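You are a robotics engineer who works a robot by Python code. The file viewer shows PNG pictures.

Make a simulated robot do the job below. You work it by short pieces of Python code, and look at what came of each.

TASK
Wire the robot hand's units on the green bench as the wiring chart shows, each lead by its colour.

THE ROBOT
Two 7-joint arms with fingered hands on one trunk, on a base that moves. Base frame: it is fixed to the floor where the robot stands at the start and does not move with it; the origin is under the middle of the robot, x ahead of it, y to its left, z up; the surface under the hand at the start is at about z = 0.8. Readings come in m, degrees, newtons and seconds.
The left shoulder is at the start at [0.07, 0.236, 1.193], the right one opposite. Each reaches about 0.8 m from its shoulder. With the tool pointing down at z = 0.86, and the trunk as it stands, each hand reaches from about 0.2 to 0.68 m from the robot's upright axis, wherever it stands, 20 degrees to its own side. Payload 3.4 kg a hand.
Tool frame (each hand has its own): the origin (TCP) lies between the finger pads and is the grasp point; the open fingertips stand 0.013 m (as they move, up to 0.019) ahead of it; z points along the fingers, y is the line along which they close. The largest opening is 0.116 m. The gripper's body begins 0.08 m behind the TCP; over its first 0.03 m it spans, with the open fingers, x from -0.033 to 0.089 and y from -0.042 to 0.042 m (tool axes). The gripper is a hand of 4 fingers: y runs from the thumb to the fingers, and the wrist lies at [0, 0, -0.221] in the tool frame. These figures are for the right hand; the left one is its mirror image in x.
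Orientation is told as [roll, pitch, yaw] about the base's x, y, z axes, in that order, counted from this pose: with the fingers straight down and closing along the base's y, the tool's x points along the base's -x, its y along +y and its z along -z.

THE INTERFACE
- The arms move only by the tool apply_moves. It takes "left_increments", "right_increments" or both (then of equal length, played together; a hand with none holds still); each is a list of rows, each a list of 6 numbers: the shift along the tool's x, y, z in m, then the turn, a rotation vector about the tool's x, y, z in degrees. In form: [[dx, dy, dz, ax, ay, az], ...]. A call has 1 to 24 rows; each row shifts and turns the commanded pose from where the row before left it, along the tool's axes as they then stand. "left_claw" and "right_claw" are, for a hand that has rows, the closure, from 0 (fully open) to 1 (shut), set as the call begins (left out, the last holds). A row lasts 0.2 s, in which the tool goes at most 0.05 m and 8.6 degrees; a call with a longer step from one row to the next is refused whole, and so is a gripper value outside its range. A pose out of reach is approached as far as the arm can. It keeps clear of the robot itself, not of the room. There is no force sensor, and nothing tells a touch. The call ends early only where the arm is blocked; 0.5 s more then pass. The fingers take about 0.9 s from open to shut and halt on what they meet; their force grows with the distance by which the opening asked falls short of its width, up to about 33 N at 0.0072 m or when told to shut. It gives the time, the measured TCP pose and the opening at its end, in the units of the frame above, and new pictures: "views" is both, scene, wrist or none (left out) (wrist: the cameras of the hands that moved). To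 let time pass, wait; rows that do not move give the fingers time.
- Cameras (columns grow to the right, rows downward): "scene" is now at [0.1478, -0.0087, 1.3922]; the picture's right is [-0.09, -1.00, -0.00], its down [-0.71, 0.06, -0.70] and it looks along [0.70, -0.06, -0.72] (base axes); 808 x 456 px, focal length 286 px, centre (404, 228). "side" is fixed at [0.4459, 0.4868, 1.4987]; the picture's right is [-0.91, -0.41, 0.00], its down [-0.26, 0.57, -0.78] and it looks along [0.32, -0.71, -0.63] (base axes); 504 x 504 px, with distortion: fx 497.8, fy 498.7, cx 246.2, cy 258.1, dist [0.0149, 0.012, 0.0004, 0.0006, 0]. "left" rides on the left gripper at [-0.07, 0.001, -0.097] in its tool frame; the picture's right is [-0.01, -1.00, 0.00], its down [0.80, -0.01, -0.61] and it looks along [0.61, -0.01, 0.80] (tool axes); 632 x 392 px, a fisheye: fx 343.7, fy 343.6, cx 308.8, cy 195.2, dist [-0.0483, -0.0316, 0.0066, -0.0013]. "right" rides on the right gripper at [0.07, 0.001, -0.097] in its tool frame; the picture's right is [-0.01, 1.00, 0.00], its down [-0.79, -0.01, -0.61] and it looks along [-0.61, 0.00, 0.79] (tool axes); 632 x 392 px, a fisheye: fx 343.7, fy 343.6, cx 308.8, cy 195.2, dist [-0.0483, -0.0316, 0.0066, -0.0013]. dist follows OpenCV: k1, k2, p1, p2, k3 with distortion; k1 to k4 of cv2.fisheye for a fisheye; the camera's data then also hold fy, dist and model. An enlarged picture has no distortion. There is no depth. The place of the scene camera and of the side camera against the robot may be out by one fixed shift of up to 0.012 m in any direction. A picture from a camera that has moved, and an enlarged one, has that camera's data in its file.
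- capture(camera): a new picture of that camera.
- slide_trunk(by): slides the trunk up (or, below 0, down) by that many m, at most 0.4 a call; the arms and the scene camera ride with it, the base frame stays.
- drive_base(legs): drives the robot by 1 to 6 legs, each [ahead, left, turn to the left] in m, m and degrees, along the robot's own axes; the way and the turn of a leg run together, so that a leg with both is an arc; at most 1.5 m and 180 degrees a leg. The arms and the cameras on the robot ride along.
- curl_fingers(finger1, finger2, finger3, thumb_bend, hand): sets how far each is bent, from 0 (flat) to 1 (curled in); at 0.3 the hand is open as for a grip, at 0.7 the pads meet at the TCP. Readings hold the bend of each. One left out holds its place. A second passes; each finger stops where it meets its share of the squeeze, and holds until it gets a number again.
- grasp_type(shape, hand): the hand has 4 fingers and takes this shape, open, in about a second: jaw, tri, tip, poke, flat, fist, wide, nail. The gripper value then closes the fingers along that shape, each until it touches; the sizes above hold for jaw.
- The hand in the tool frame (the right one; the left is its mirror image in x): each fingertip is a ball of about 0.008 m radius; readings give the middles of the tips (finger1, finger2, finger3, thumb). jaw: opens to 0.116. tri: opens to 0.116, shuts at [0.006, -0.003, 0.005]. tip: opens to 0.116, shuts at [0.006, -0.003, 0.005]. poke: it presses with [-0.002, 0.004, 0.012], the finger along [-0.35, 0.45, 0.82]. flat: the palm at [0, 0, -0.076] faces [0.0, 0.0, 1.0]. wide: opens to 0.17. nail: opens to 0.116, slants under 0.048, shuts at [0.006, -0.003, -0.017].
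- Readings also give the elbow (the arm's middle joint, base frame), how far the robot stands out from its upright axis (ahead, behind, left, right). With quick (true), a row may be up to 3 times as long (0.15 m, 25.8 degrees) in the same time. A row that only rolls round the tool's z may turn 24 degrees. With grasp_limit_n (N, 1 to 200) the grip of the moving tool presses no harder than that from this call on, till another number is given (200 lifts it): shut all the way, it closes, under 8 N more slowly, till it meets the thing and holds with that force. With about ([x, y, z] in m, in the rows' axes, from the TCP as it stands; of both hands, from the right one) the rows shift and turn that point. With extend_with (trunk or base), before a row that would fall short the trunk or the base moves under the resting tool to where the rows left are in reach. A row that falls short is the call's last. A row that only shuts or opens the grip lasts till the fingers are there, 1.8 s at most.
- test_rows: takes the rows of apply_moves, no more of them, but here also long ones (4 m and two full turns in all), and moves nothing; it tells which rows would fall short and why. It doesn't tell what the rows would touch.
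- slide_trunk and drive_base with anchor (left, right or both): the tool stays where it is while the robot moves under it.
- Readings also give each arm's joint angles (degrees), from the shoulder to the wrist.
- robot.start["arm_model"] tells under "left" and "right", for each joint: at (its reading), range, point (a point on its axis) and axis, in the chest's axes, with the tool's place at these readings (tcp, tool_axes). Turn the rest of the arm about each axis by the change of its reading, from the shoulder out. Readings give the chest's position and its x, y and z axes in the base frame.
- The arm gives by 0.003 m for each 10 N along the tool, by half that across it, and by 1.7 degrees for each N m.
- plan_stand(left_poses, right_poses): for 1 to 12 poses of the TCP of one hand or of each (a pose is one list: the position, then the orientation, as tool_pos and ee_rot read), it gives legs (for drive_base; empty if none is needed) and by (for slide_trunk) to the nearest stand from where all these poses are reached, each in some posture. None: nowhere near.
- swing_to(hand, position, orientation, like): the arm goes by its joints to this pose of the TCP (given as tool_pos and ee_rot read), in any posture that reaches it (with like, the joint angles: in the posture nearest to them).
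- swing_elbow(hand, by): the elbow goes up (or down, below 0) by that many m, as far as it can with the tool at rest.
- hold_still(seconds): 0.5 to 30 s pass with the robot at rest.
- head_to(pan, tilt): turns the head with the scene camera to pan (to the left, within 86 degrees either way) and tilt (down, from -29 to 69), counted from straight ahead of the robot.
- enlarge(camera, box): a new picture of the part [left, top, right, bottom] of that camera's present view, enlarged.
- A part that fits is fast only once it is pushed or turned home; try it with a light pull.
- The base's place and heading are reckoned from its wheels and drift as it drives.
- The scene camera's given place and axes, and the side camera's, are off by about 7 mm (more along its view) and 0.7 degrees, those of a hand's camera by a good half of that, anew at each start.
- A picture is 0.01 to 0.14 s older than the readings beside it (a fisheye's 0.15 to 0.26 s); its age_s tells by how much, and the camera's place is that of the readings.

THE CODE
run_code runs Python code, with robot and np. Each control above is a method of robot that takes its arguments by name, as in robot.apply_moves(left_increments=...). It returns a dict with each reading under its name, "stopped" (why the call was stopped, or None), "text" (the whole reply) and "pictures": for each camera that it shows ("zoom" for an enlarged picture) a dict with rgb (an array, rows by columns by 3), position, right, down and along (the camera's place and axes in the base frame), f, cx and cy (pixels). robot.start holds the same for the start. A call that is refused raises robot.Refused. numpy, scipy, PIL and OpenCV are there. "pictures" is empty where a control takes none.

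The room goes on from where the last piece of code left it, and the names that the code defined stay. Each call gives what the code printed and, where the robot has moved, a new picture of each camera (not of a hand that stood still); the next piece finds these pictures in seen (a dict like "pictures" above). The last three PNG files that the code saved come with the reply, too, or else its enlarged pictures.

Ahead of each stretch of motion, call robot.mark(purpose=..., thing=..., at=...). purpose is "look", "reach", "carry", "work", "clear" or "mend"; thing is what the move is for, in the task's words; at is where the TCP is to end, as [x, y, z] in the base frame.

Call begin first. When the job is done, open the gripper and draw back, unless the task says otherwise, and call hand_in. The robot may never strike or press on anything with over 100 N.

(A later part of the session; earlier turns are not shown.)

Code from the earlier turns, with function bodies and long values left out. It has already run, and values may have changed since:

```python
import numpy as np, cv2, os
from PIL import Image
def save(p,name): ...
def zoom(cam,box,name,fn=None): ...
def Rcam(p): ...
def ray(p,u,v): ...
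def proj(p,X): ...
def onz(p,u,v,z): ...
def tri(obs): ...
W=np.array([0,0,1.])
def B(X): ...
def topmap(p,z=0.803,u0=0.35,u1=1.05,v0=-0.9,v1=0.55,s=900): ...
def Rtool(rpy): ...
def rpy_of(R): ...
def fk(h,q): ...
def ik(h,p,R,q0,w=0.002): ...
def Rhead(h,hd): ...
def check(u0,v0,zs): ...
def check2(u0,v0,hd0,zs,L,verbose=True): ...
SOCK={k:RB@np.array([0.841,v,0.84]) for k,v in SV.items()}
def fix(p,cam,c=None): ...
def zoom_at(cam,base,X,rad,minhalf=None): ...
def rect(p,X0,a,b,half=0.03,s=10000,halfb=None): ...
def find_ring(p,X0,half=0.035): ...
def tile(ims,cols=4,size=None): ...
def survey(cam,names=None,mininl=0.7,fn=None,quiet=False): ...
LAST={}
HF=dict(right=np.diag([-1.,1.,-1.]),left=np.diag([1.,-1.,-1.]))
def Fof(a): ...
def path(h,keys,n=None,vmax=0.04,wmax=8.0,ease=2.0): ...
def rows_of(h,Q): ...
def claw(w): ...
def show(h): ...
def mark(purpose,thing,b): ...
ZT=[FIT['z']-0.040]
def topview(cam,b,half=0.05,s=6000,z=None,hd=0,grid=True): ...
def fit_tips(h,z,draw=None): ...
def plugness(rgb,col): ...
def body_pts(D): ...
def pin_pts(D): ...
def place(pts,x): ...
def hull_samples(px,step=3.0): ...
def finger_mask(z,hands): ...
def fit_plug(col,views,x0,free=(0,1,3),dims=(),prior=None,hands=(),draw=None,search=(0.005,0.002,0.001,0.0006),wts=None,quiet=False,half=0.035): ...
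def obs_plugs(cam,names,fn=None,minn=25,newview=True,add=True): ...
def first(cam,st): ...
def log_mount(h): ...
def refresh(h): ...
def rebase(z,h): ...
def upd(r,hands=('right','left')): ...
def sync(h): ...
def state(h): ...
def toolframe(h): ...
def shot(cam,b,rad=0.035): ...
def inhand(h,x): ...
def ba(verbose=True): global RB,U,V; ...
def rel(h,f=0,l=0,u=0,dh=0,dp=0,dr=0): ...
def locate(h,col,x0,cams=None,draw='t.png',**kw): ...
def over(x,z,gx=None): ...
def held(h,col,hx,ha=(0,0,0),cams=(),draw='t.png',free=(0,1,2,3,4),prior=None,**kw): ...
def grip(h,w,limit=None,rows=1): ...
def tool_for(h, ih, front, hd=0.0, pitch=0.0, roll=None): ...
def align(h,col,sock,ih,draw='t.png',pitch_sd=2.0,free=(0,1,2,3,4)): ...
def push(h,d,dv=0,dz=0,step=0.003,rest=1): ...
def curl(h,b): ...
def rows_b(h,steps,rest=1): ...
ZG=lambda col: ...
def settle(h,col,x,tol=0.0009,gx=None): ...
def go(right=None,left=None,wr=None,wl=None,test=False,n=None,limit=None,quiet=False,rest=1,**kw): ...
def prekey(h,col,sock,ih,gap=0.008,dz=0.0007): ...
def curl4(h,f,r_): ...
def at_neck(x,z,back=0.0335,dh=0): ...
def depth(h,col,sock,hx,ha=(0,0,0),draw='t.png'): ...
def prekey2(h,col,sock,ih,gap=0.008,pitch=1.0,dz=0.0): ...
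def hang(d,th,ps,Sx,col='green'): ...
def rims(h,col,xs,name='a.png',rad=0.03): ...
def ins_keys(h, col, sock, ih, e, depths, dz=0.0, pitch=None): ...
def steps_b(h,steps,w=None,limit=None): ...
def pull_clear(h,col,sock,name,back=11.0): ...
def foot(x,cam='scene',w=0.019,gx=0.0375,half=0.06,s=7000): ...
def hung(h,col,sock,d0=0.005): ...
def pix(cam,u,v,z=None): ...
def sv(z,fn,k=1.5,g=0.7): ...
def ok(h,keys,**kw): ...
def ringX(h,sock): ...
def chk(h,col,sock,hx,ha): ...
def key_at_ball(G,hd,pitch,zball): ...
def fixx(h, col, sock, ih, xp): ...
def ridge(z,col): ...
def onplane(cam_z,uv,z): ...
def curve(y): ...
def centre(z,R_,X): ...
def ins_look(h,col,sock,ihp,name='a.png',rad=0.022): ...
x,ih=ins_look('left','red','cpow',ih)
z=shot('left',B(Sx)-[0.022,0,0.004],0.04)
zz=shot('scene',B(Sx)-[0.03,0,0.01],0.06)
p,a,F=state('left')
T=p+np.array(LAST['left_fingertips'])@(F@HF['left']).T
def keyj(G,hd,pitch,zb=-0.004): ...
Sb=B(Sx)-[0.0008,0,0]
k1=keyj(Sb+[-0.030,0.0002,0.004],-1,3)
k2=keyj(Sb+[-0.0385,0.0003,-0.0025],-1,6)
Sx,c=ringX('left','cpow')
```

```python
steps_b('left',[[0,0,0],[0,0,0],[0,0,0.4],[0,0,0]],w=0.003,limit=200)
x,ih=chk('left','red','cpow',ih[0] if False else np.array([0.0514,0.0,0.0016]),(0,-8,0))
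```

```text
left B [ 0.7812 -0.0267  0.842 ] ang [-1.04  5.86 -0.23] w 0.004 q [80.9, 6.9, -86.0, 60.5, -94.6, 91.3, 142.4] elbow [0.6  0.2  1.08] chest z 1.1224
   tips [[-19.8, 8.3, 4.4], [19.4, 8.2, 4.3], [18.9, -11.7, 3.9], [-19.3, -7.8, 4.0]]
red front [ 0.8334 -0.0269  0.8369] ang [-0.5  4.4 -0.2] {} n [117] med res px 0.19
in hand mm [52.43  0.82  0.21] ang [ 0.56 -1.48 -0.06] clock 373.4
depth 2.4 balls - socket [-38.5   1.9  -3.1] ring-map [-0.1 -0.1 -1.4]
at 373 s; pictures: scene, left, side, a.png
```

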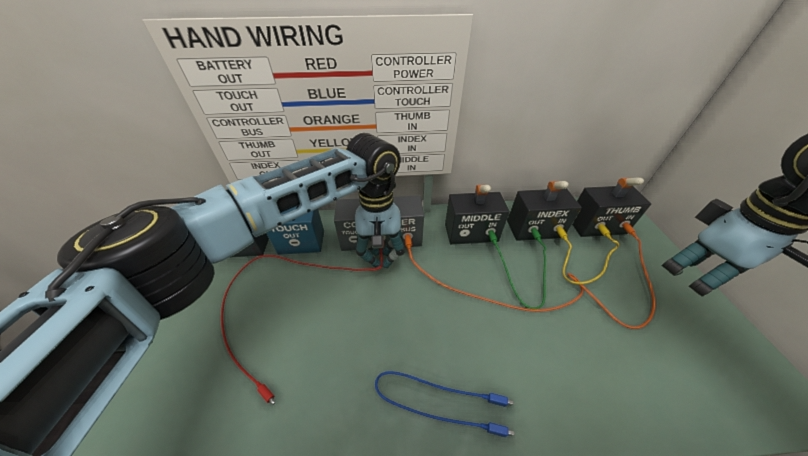

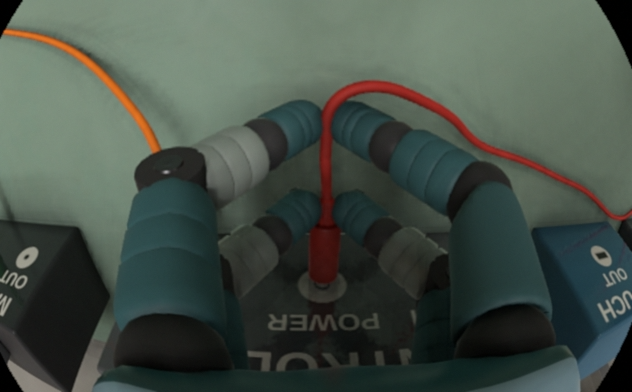

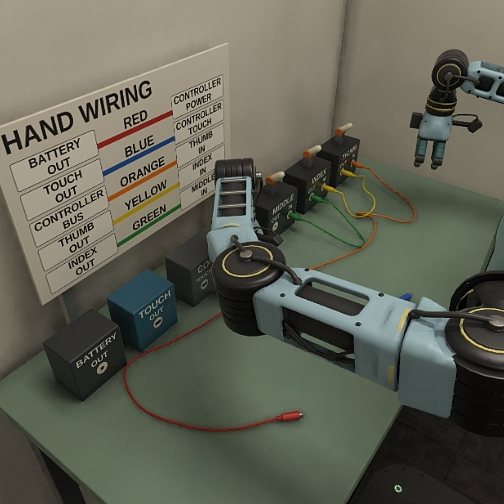

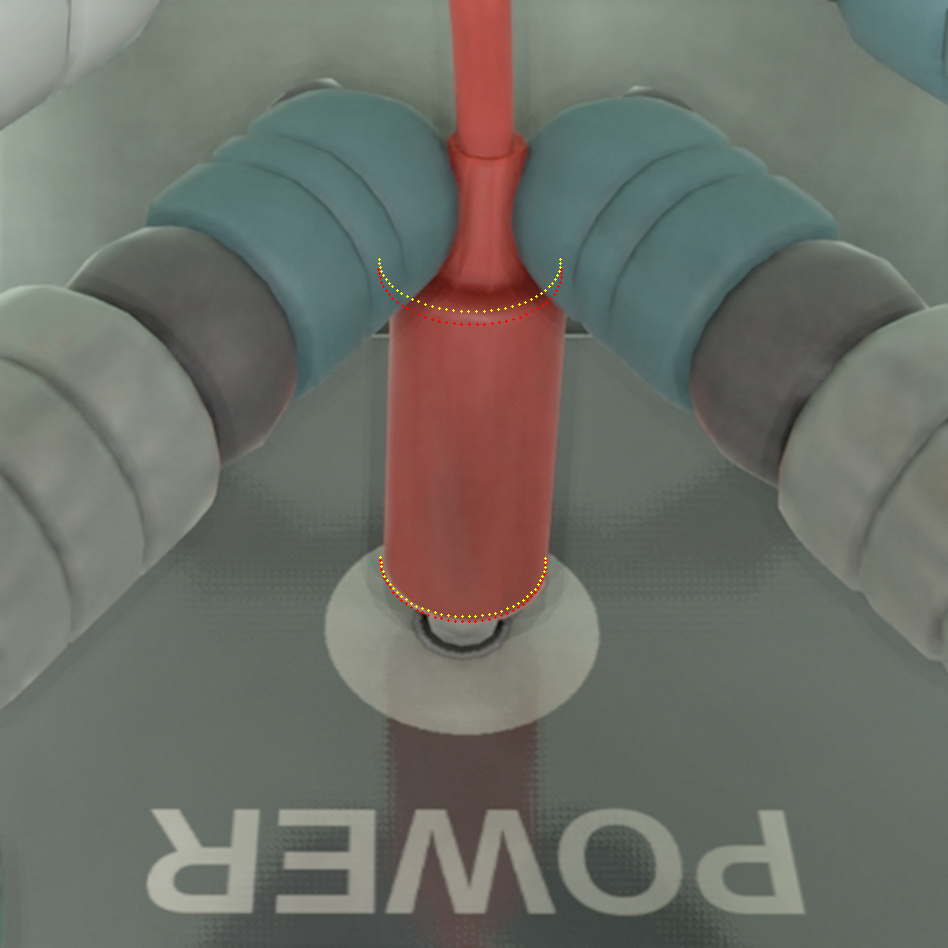

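```python
def balls(h,z,name='a.png',k=1.5,extra=()):
    p,a,F=state(h); T=p+np.array(LAST[h+'_fingertips'])@(F@HF[h]).T; im=sv(z,None,k,0.6)
    for t in T:
        d=t-z['position']; d/=np.linalg.norm(d); e1=np.cross(d,W); e1/=np.linalg.norm(e1); e2=np.cross(d,e1); th=np.linspace(0,2*np.pi,90)
        for q in proj(z,np.vstack([t+0.008*(np.cos(th)[:,None]*e1+np.sin(th)[:,None]*e2),t]))*k: cv2.circle(im,(int(q[0]),int(q[1])),1,(255,255,255),-1)
    for P,cl in extra:
        for q in proj(z,P)*k: cv2.circle(im,(int(q[0]),int(q[1])),1,cl,-1)
    Image.fromarray(im).save(name); return T
Sx,c=ringX('left','cpow'); th=np.linspace(0,2*np.pi,60); ex=[]
for d,t,cl in ((0.0025,-0.5,(255,255,0)),(0.0033,-2,(255,0,255))):
    xx=hang(d,t,-0.7,Sx,'red')
    for X,r in ((0,0.0064),(-0.0281,0.0064),(-0.0381,0.0026)): ex.append((place(np.c_[np.full(60,X),r*np.cos(th),r*np.sin(th)],xx),cl))
T=balls('left',shot('left',B(Sx)-[0.024,0,0],0.03),extra=ex); print([(B(t-Sx)*1000).round(1) for t in T],LAST['clock'])
```

```text
[array([-77.4,  -7.5,   0.6]), array([-38.4,  -8.1,  -3.3]), array([-38.5,  11.8,  -2.9]), array([-76.6,   8.6,   0.9])] 373.4
at 373 s; pictures: a.png
```

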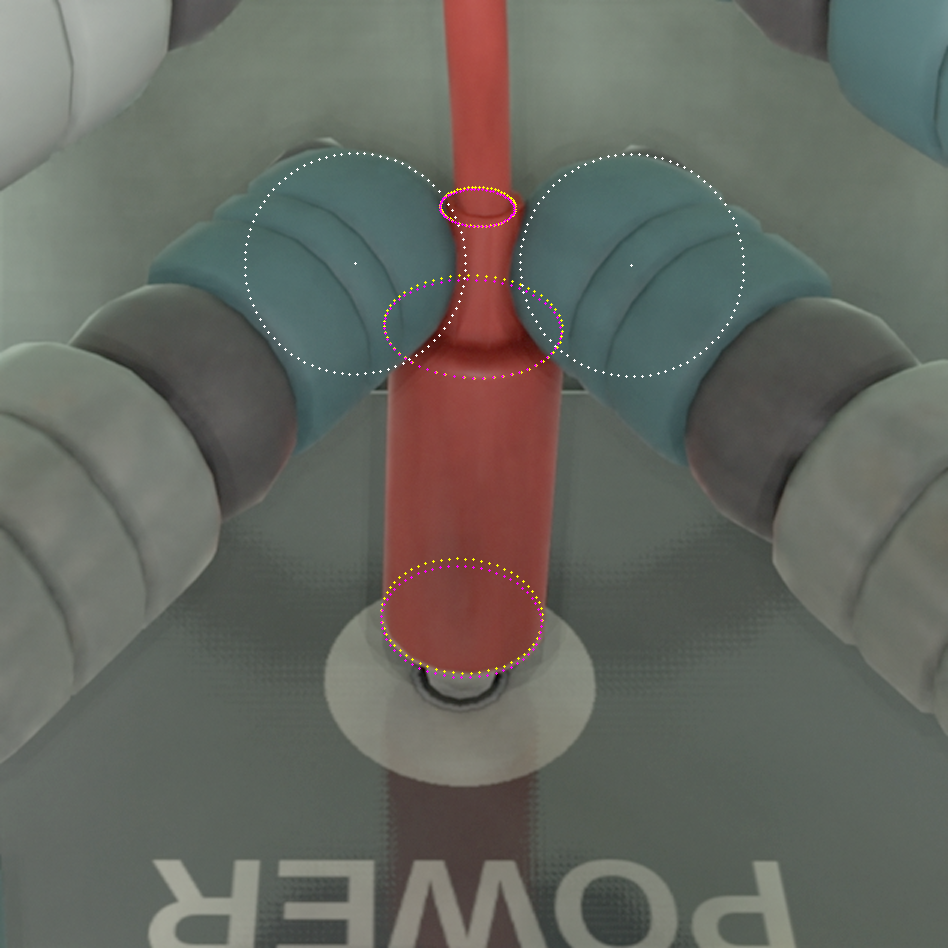

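```python
mark('work','red plug into CONTROLLER POWER',B(state('left')[0])+[0.008,0,0.002])
steps_b('left',[[0.3,-0.3,1.2],[1.2,-0.2,0.6],[1.5,0,0.1],[1.5,0,0],[1.5,0,0],[1.5,0,0],[1.5,0,0],[0,0,0],[0,0,0]])
x,ih=chk('left','red','cpow',np.array([0.0505,0.0008,0.0016]),(0,-6,0))
```

```text
left B [ 0.7871 -0.0281  0.8454] ang [-1.06  6.08 -0.12] w 0.0018 q [81.3, 4.9, -85.9, 56.3, -94.3, 91.6, 140.2] elbow [0.6  0.19 1.08] chest z 1.1224
   tips [[-19.3, 10.4, 5.3], [19.3, 8.9, 5.0], [19.4, -12.2, 4.3], [-19.2, -7.9, 4.6]]
red front [ 0.8379 -0.027   0.8389] ang [ 0.7  2.5 -0.1] {} n [104] med res px 0.26
in hand mm [51.12  1.99 -1.14] ang [ 1.76 -3.55 -0.19] clock 375.8
depth 8.4 balls - socket [-32.    0.2  -1.2] ring-map [-0.5  0.1 -0.6]
at 376 s; pictures: scene, left, side, a.png
```

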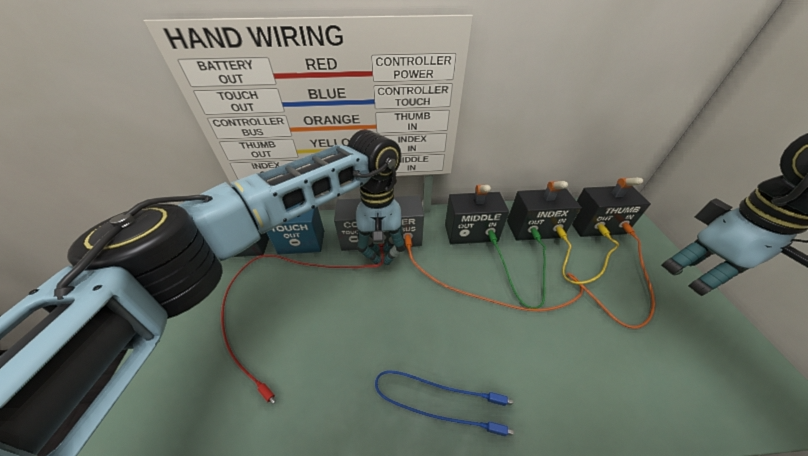

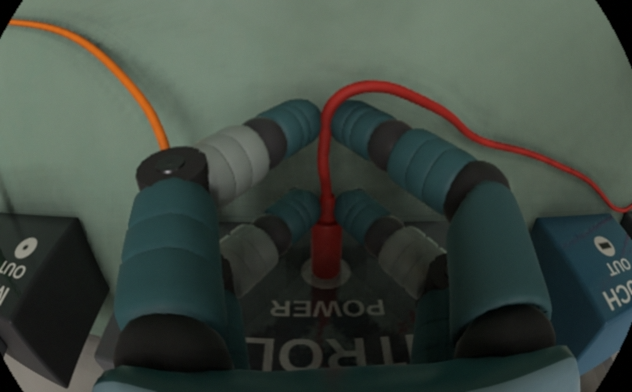

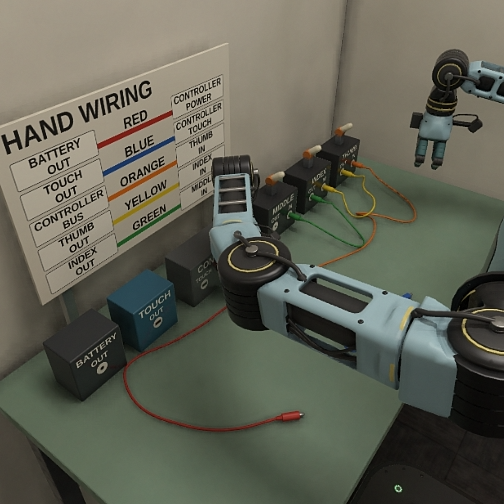

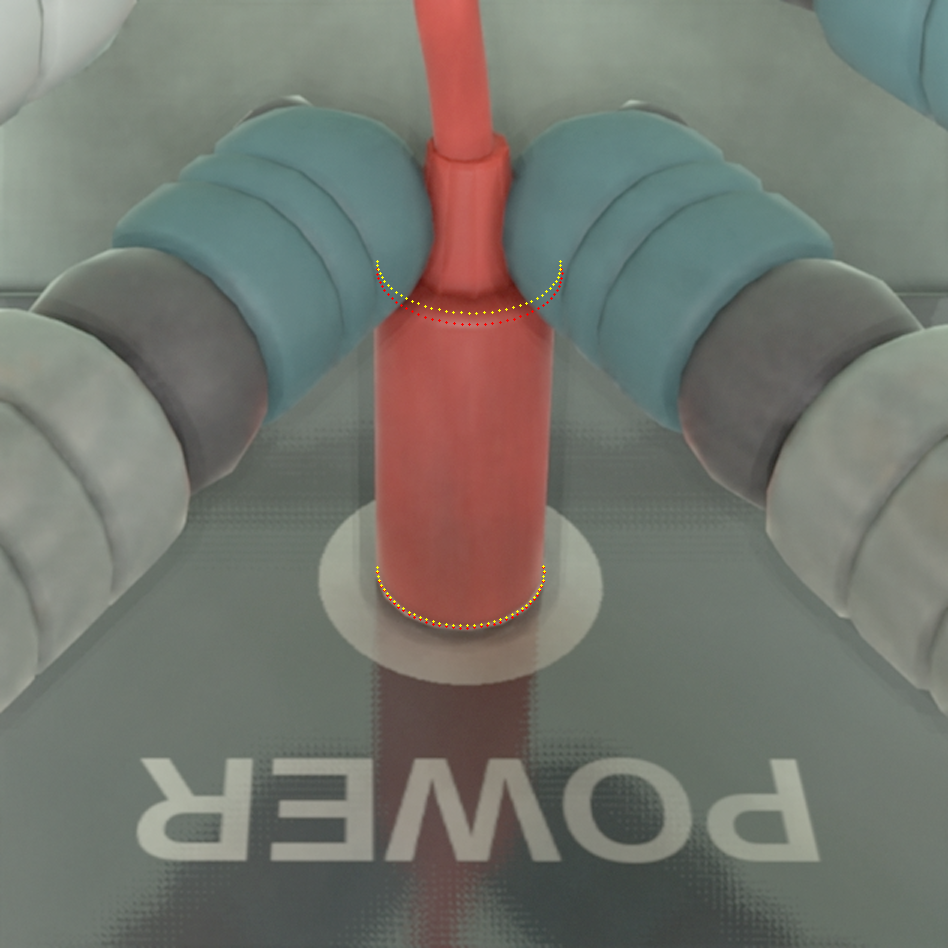

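```python
steps_b('left',[[1.2,0,0],[1.3,0,0],[0,0,0],[0,0,0]])
x,ih=chk('left','red','cpow',ih[0],ih[1])
```

```text
left B [ 0.7899 -0.0284  0.8457] ang [-1.16  6.01 -0.13] w 0.0012 q [81.4, 4.5, -85.9, 55.5, -94.2, 91.6, 139.6] elbow [0.6  0.19 1.09] chest z 1.1224
   tips [[-19.3, 10.4, 5.3], [18.5, 10.7, 5.5], [18.2, -12.5, 5.3], [-19.2, -7.9, 4.6]]
red front [ 0.8387 -0.0275  0.8391] ang [ 2.8  3.5 -0.1] {} n [113] med res px 0.31
in hand mm [49.22  1.88 -1.53] ang [ 3.92 -2.5  -0.41] clock 377.0
depth 9.0 balls - socket [-31.   -0.5  -1.3] ring-map [ 0.2 -0.2 -0.7]
at 377 s; pictures: scene, side, a.png
```

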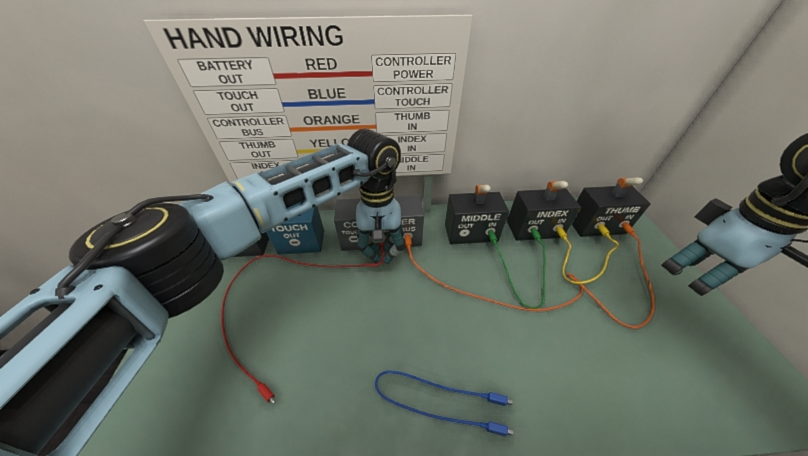

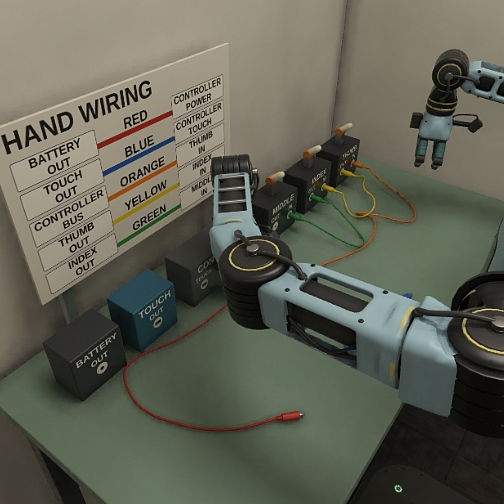

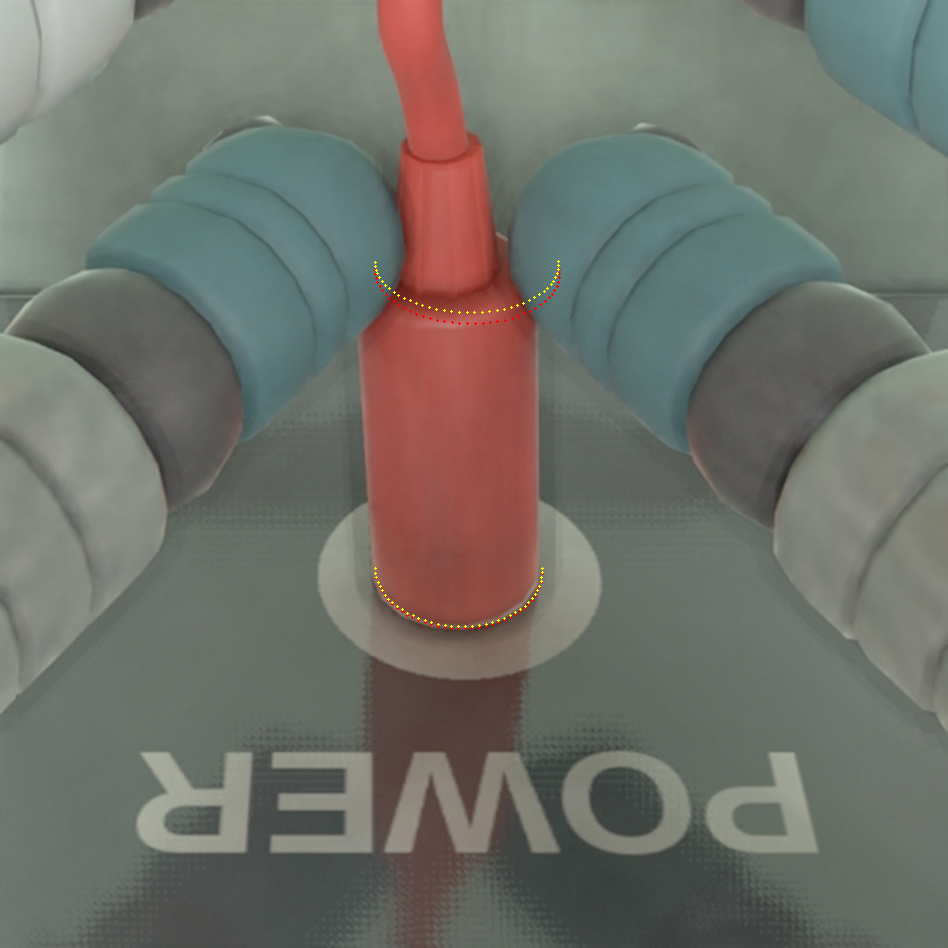

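```python
b=B(state('left')[0]); mark('work','red plug (light pull)',b+[-0.007,0,0])
steps_b('left',[[-2.5,0.3,-0.1],[-2.5,0.2,-0.1],[-2.5,0,-0.1],[-2.0,0,0],[0,0,0]],limit=5)
x,ih=chk('left','red','cpow',np.array([0.055,0.001,0.0005]),(1,-6,0))
mark('clear','red plug',B(state('left')[0]))
grip('left',0.046,rows=2)
x,ih=chk('left','red','cpow',ih[0],ih[1])
```

```text
left B [ 0.7855 -0.0262  0.8456] ang [-0.97  5.75 -0.2 ] w 0.0 q [81.2, 6.6, -85.9, 59.9, -94.5, 91.5, 142.0] elbow [0.6  0.2  1.08] chest z 1.1223
   tips [[-19.3, 10.4, 5.3], [19.0, 8.4, 5.5], [19.3, -10.6, 4.5], [-19.2, -7.9, 4.6]]
red front [ 0.8387 -0.0264  0.84  ] ang [-0.4  1.4 -0.1] {} n [111] med res px 0.21
in hand mm [53.52  0.7  -0.18] ang [ 0.59 -4.39  0.04] clock 378.4
depth 8.9 balls - socket [-34.5   1.   -2.2] ring-map [0.2 0.6 0.4]
left B [ 0.7834 -0.0272  0.8456] ang [-1.05  5.84 -0.2 ] w 0.047 q [81.2, 6.6, -85.9, 60.0, -94.4, 91.5, 142.1] elbow [0.6  0.2  1.08] chest z 1.1224
   tips [[-19.5, 29.8, 5.1], [19.4, 31.7, 4.9], [19.3, -31.1, 4.9], [-19.1, -31.8, 4.3]]
red front [ 0.8384 -0.0273  0.8402] ang [-3.3 -0.2 -0.1] {} n [149] med res px 0.24
in hand mm [55.29  0.82  0.15] ang [-2.25 -6.04  0.33] clock 380.0
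depth 9.1 balls - socket [-36.4  -0.1  -1.6] ring-map [ 0.1 -0.6 -0. ]
at 380 s; pictures: scene, left, side, a.png
```

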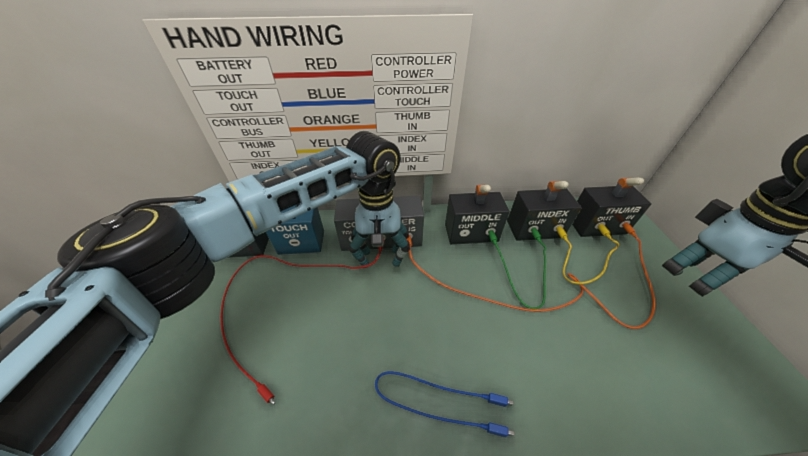

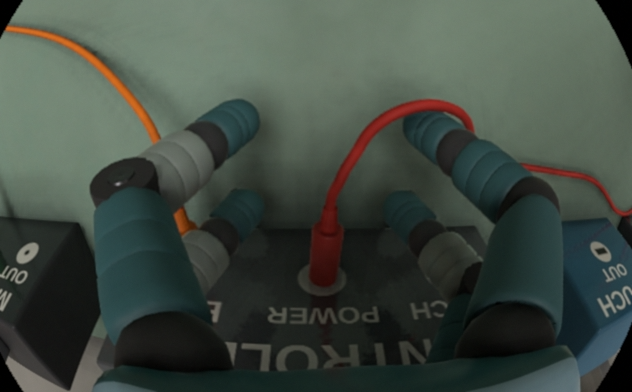

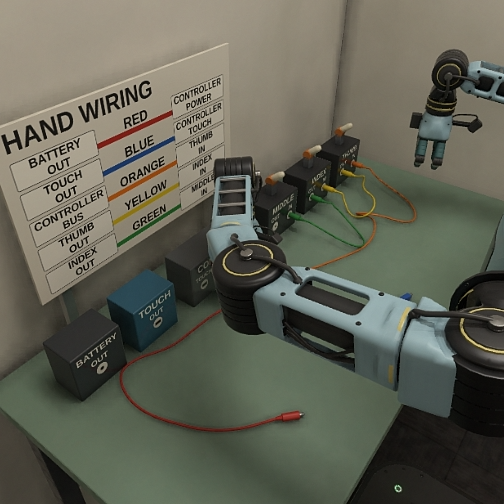

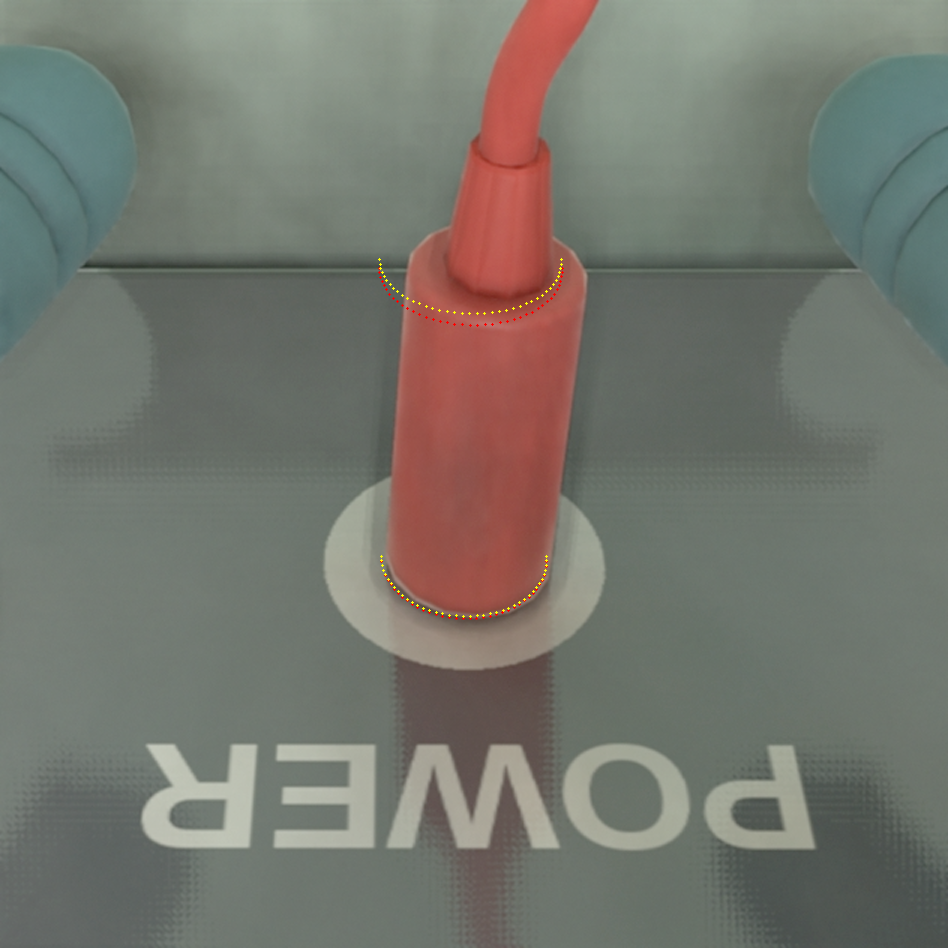

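```python
mark('clear','red plug',[0.792,-0.029,0.885])
go(left=[[0.7915,-0.029,0.853,-2,0,0],[0.794,-0.031,0.868,-4,-6,0],[0.790,-0.031,0.886,-8,-8,0]],wl=0.036,vmax=0.010,wmax=4,rest=2)
xr2=locate('left','red',[0.5406,0.152,-133.4],cams=['scene','side'],free=(0,1,3))
```

```text
left B [ 0.7894 -0.031   0.8863] ang [-8.06 -7.73  0.38] w 0.0347 q [85.6, 13.5, -86.7, 77.7, -101.4, 87.1, 146.0] elbow [0.6  0.23 1.1 ] chest z 1.1224
   tips [[-19.0, 26.3, 3.5], [18.8, 26.2, 4.9], [19.2, -25.7, 4.4], [-18.8, -26.3, 5.1]]
red front [0.54   0.1516 0.8072] ang [-132.3    0.     0. ] {} n [90, 95] med res px 0.74
at 382 s; pictures: scene, left, side, t.png
```

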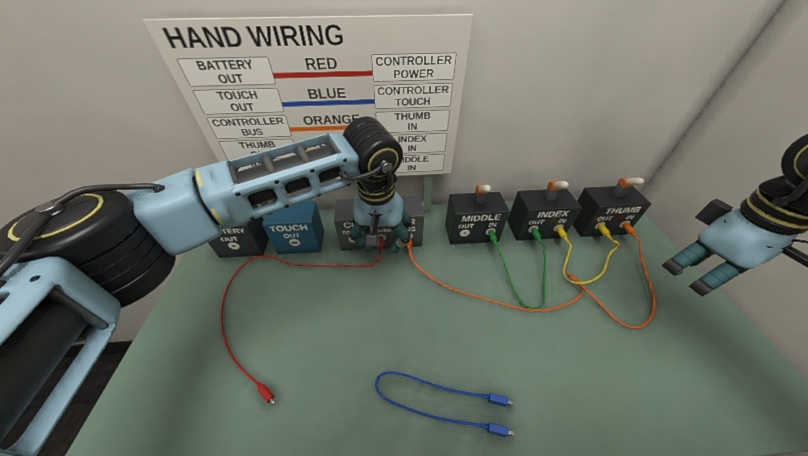

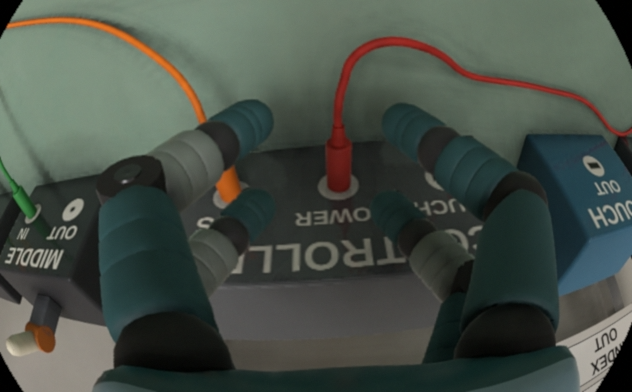

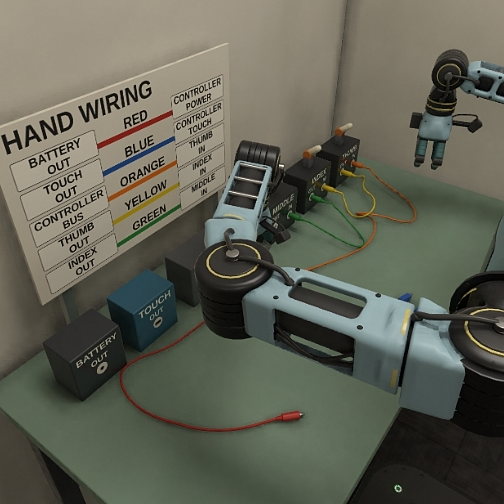

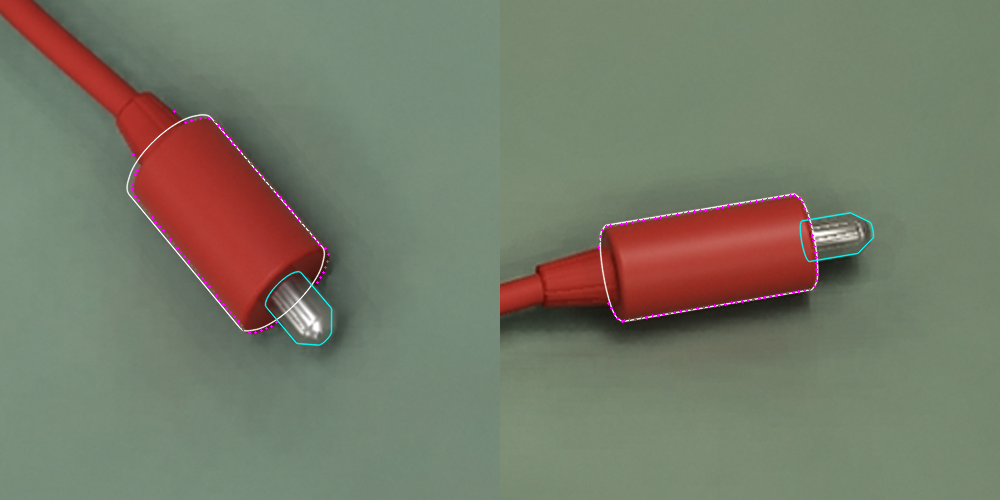

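```python
for col,sock in (('red','cpow'),):
    xx=np.r_[B(SOCK[sock]),0,-1,0]; ihh=inhand('left',xx); depth('left',col,sock,ihh[0],ihh[1],draw=None)
kh=over(xr2,0.838,gx=0.036); kd=over(xr2,0.8128,gx=0.036); print(np.round(kh,4))
W1=[[0.70,0.03,0.90,-45,0,0],[0.60,0.15,0.875,-115,0,0],kh+[0,0]]
print(ok('left',W1+[kd+[1,0]]))
print(ok('left',W1+[kd+[1,0],[0.59,0.16,0.835,-90,0,0],[0.67,0.20,0.845,-20,0,0],[0.74,0.28,0.847,0,0,0],[0.80,0.293,0.847,0,0,0]]))
print(robot.test_rows(left_increments=rows_of('left',path('left',W1+[kd+[1,0]])[::2]))['text'])
```

```text
red front [ 0.8378 -0.027   0.8402] ang [-3.7 -0.  -0. ] {} n [159] med res px 0.16
in hand mm [ 40.71  10.4  -52.14] ang [4.3  7.68 0.2 ] clock 382.2
ring r 11.09 inl 0.78; front - face (mm): [array([-0.38,  0.28,  0.  ]), array([-0.38,  0.28,  0.  ])] raw [-0.61  0.28  0.24]
[   0.5642    0.1782    0.838  -132.2677]
True
True
every row is in reach
left fingertips at the last pose, as now bent (base frame): [[0.59, 0.08, 0.821], [0.559, 0.058, 0.82], [0.589, 0.015, 0.82], [0.62, 0.037, 0.82]]
at 382 s; pictures: scene, side, 1640_zoom.png, 1641_zoom.png
```

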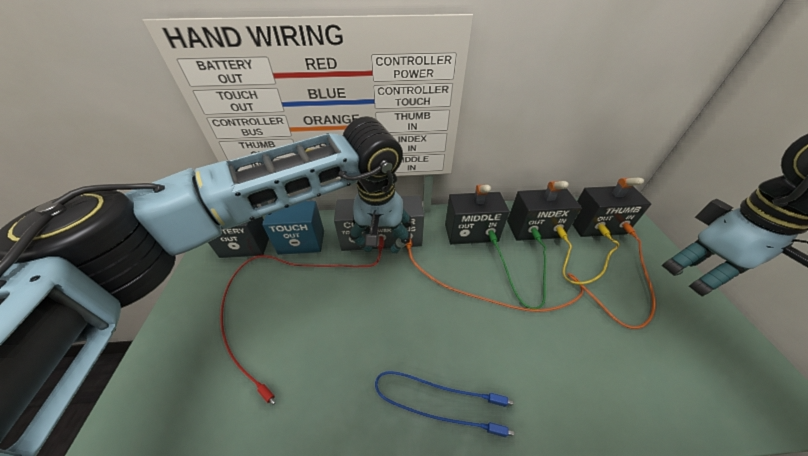

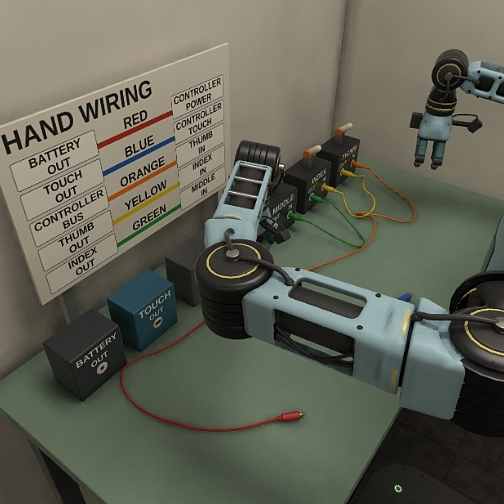

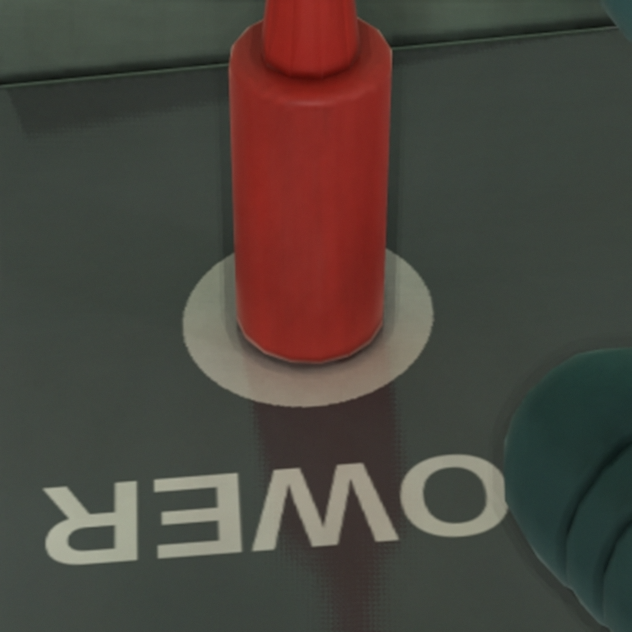

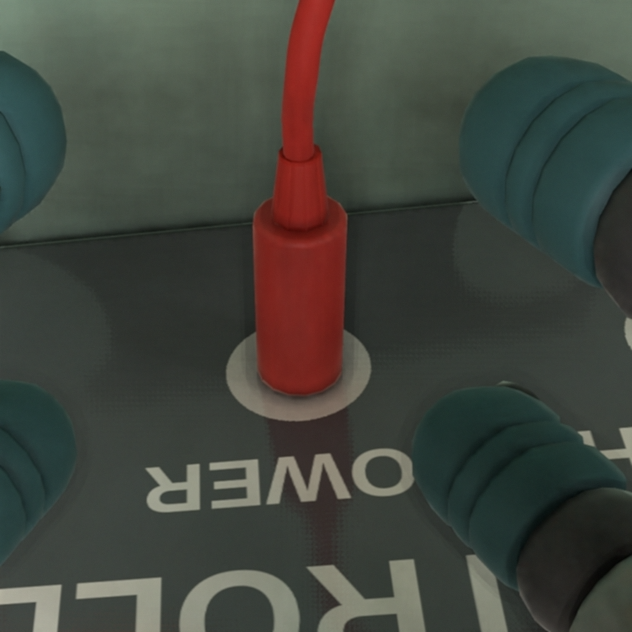

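```python
mark('reach','red plug (second end)',kd)
go(left=W1,wl=0.023,rest=2)
x=locate('left','red',[xr2[0],xr2[1],xr2[3]],cams=['left'],free=(0,1,3)); ih=inhand('left',x); print((ih[0]*1000).round(2),ih[1].round(1))
x4=locate('left','red',[xr2[0],xr2[1],xr2[3]],cams=['left'],free=(0,1,2,3),draw=None); print((inhand('left',x4)[0]*1000).round(2))
```

```text
left B [0.5639 0.1779 0.8378] ang [-132.01   -0.17    0.45] w 0.0224 q [76.3, 73.4, -91.7, 141.9, -104.4, 83.4, 27.1] elbow [0.43 0.45 1.1 ] chest z 1.1249
   tips [[-19.2, 19.3, 4.6], [19.1, 18.7, 4.6], [18.6, -19.6, 5.3], [-19.0, -19.6, 5.2]]
red front [0.5389 0.1541 0.8072] ang [-132.9    0.     0. ] {} n [160] med res px 0.60
[ 34.33  -2.88 -30.68] [-0.9  0.2 -0.5]
red front [0.5382 0.1531 0.8055] ang [-132.6    0.     0. ] {} n [158] med res px 0.27
[ 35.54  -2.77 -32.32]
at 386 s; pictures: scene, left, side, t.png
```

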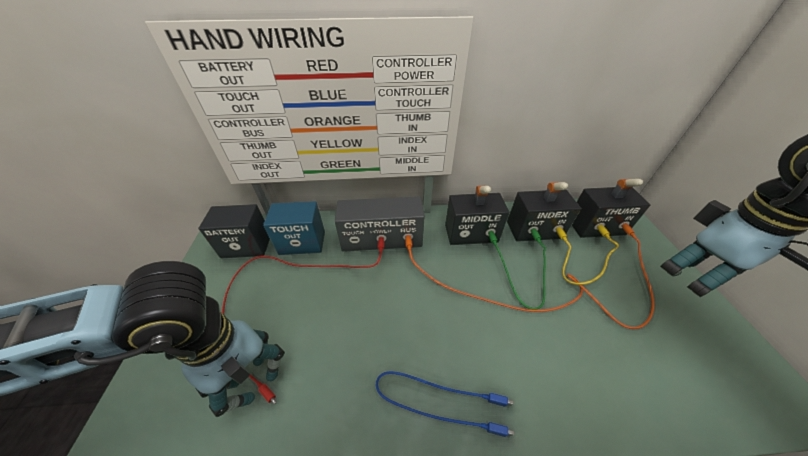

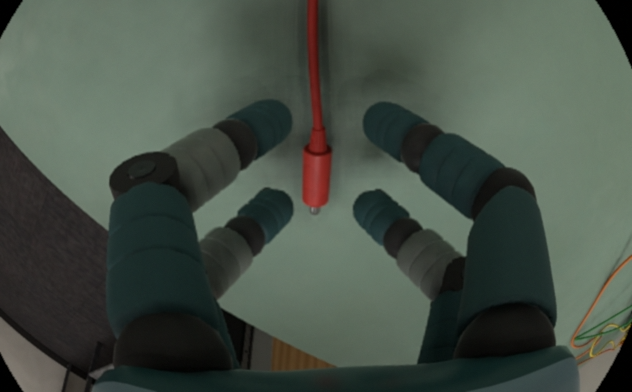

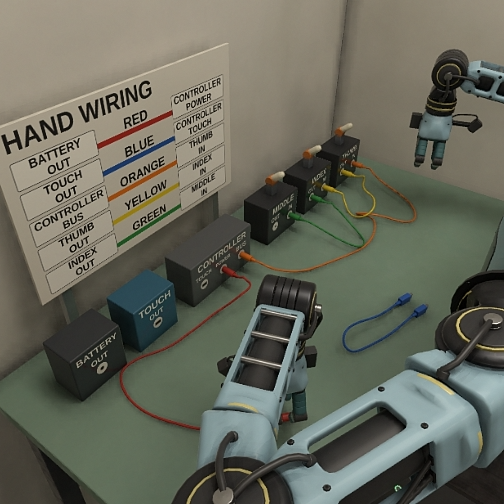

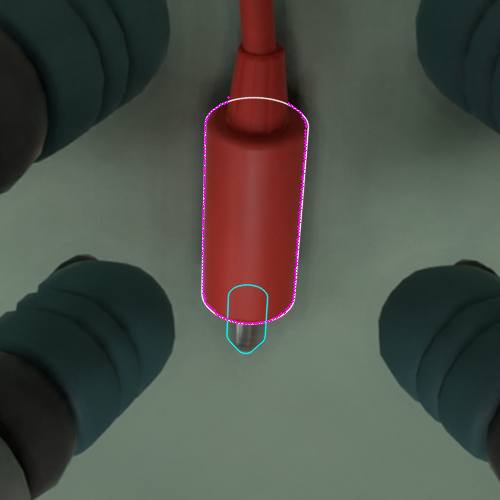

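```python
xr2=(x+x4)/2; xr2[2]=x[2]
kd=over(xr2,0.8126,gx=0.0365); km=over(xr2,0.825,gx=0.0365)
go(left=[km+[0.5,0],kd+[1,0]],vmax=0.008,rest=2)
x=locate('left','red',[xr2[0],xr2[1],xr2[3]],cams=['left'],free=(0,1,3)); ih=inhand('left',x); print((ih[0]*1000).round(2),ih[1].round(1))
x4=locate('left','red',[xr2[0],xr2[1],xr2[3]],cams=['left'],free=(0,1,2,3),draw=None); print((inhand('left',x4)[0]*1000).round(2))
p,a,F=state('left'); T=p+np.array(LAST['left_fingertips'])@(F@HF['left']).T; print([(B(t)-[0,0,ZT[0]]).round(4) for t in T])
```

```text
left B [0.5628 0.1807 0.8139] ang [-132.63    1.21   -0.32] w 0.0228 q [73.2, 71.9, -94.2, 140.5, -110.0, 82.1, 27.6] elbow [0.43 0.45 1.09] chest z 1.125
   tips [[-19.2, 19.3, 4.6], [18.8, 19.7, 5.3], [18.8, -18.7, 3.5], [-19.0, -19.6, 5.2]]
red front [0.5393 0.153  0.8072] ang [-132.5    0.     0. ] {} n [150] med res px 0.50
[36.4   1.46 -5.98] [ 0.1 -1.2  0.3]
red front [0.539  0.1527 0.8066] ang [-132.5    0.     0. ] {} n [150] med res px 0.55
[36.88  1.51 -6.5 ]
[array([0.5616, 0.208 , 0.0091]), array([0.5356, 0.1803, 0.0076]), array([0.5638, 0.1543, 0.0092]), array([0.5901, 0.1815, 0.0083])]
at 388 s; pictures: scene, left, side, t.png
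```

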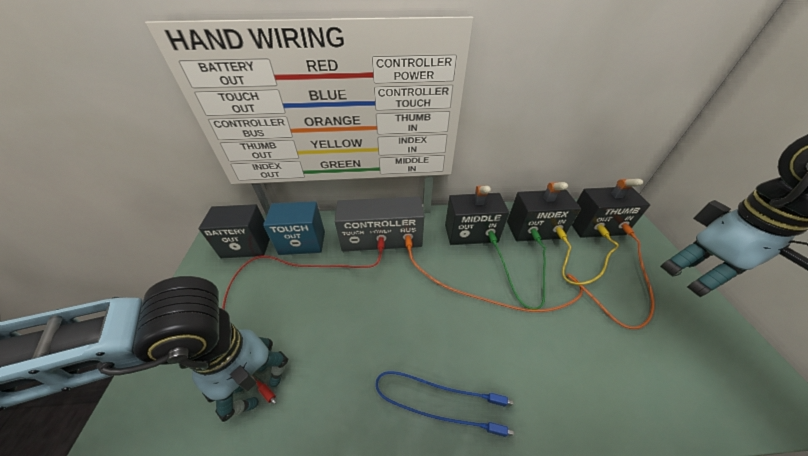

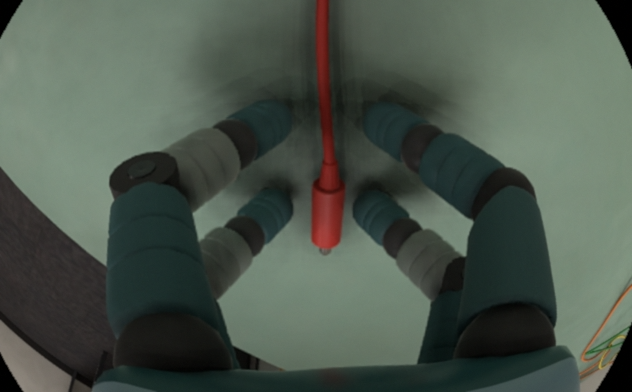

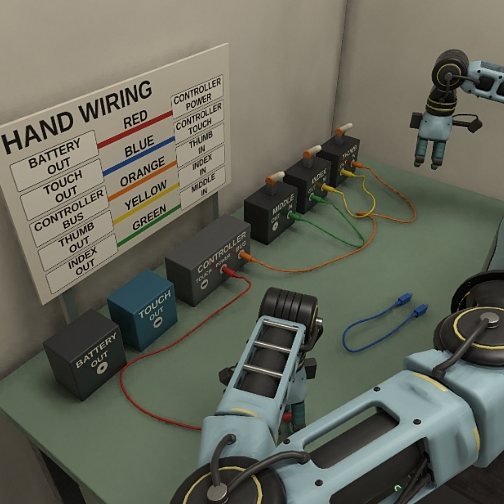

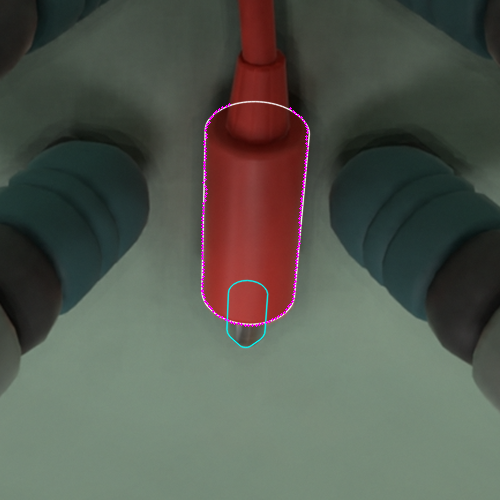

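```python
ihr=(np.array([0.0365,0.0008,-0.0066]),np.array([0.2,-0.5,0]))
kp=prekey2('left','red','bat',ihr,gap=0.0045,pitch=0.0); print(np.round(kp,4))
b=B(state('left')[0])
Wc=[[b[0]+0.0005,b[1],0.822,-132,1,0],[0.582,0.170,0.832,-95,0.5,0],[0.635,0.185,0.840,-42,0,0],[0.71,0.240,0.846,-6,0,0],[0.765,0.287,0.847,0,0,0],kp]
if ok('left',Wc,vmax=0.016,wmax=7):
    grip('left',0.0055,limit=5.5,rows=5)
    mark('carry','red plug to BATTERY OUT',kp)
    go(left=Wc,vmax=0.017,wmax=7.5,rest=2)
    e,x,ih=align('left','red','bat',ihr,pitch_sd=2.0)
    e2=fixx('left','red','bat',ih,0.0365)
    z=shot('left',B(SOCK['bat'])-[0.008,0,0],0.02); sv(z,'a.png',1.3,0.6)
```

```text
[ 0.7878  0.2923  0.8474 -0.2     0.5    -0.0017]
left B [0.5638 0.179  0.8139] ang [-132.64    1.1     0.  ] w 0.0057 q [73.3, 72.0, -94.0, 140.5, -109.8, 81.9, 27.5] elbow [0.43 0.45 1.09] chest z 1.1235
   tips [[-19.1, 10.8, 4.2], [19.7, 12.7, 5.0], [19.6, -11.8, 4.7], [-19.3, -11.1, 4.8]]
left B [0.7895 0.2929 0.8441] ang [-0.15  0.8   0.28] w 0.006 q [78.0, 54.1, -82.7, 81.2, -96.4, 87.3, 116.5] elbow [0.51 0.4  1.09] chest z 1.1229
   tips [[-19.1, 10.8, 4.2], [18.5, 11.0, 5.3], [19.4, -11.1, 4.0], [-19.3, -11.1, 4.8]]
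red front [0.8254 0.2926 0.8376] ang [ 0.2 -0.9  0.3] {} n [75] med res px 0.26
in hand mm [36.05 -0.23 -5.97] ang [ 0.38 -1.69 -0.  ] clock 397.2
ring r 10.944 inl 0.97; seen-map mm plane [-0.   -0.24  0.66] size [ 0.79 -0.19 -0.06]
tip - socket mm: by plane [-3.36 -0.13 -3.37] by size [-4.15 -0.18 -2.65] plug heading 0.2 pitch -0.9 roll 0.3
in hand [36.5  -0.2  -6.44] tip - socket [-3.44 -0.13 -3.36]
at 397 s; pictures: scene, left, side, t.png, a.png
```

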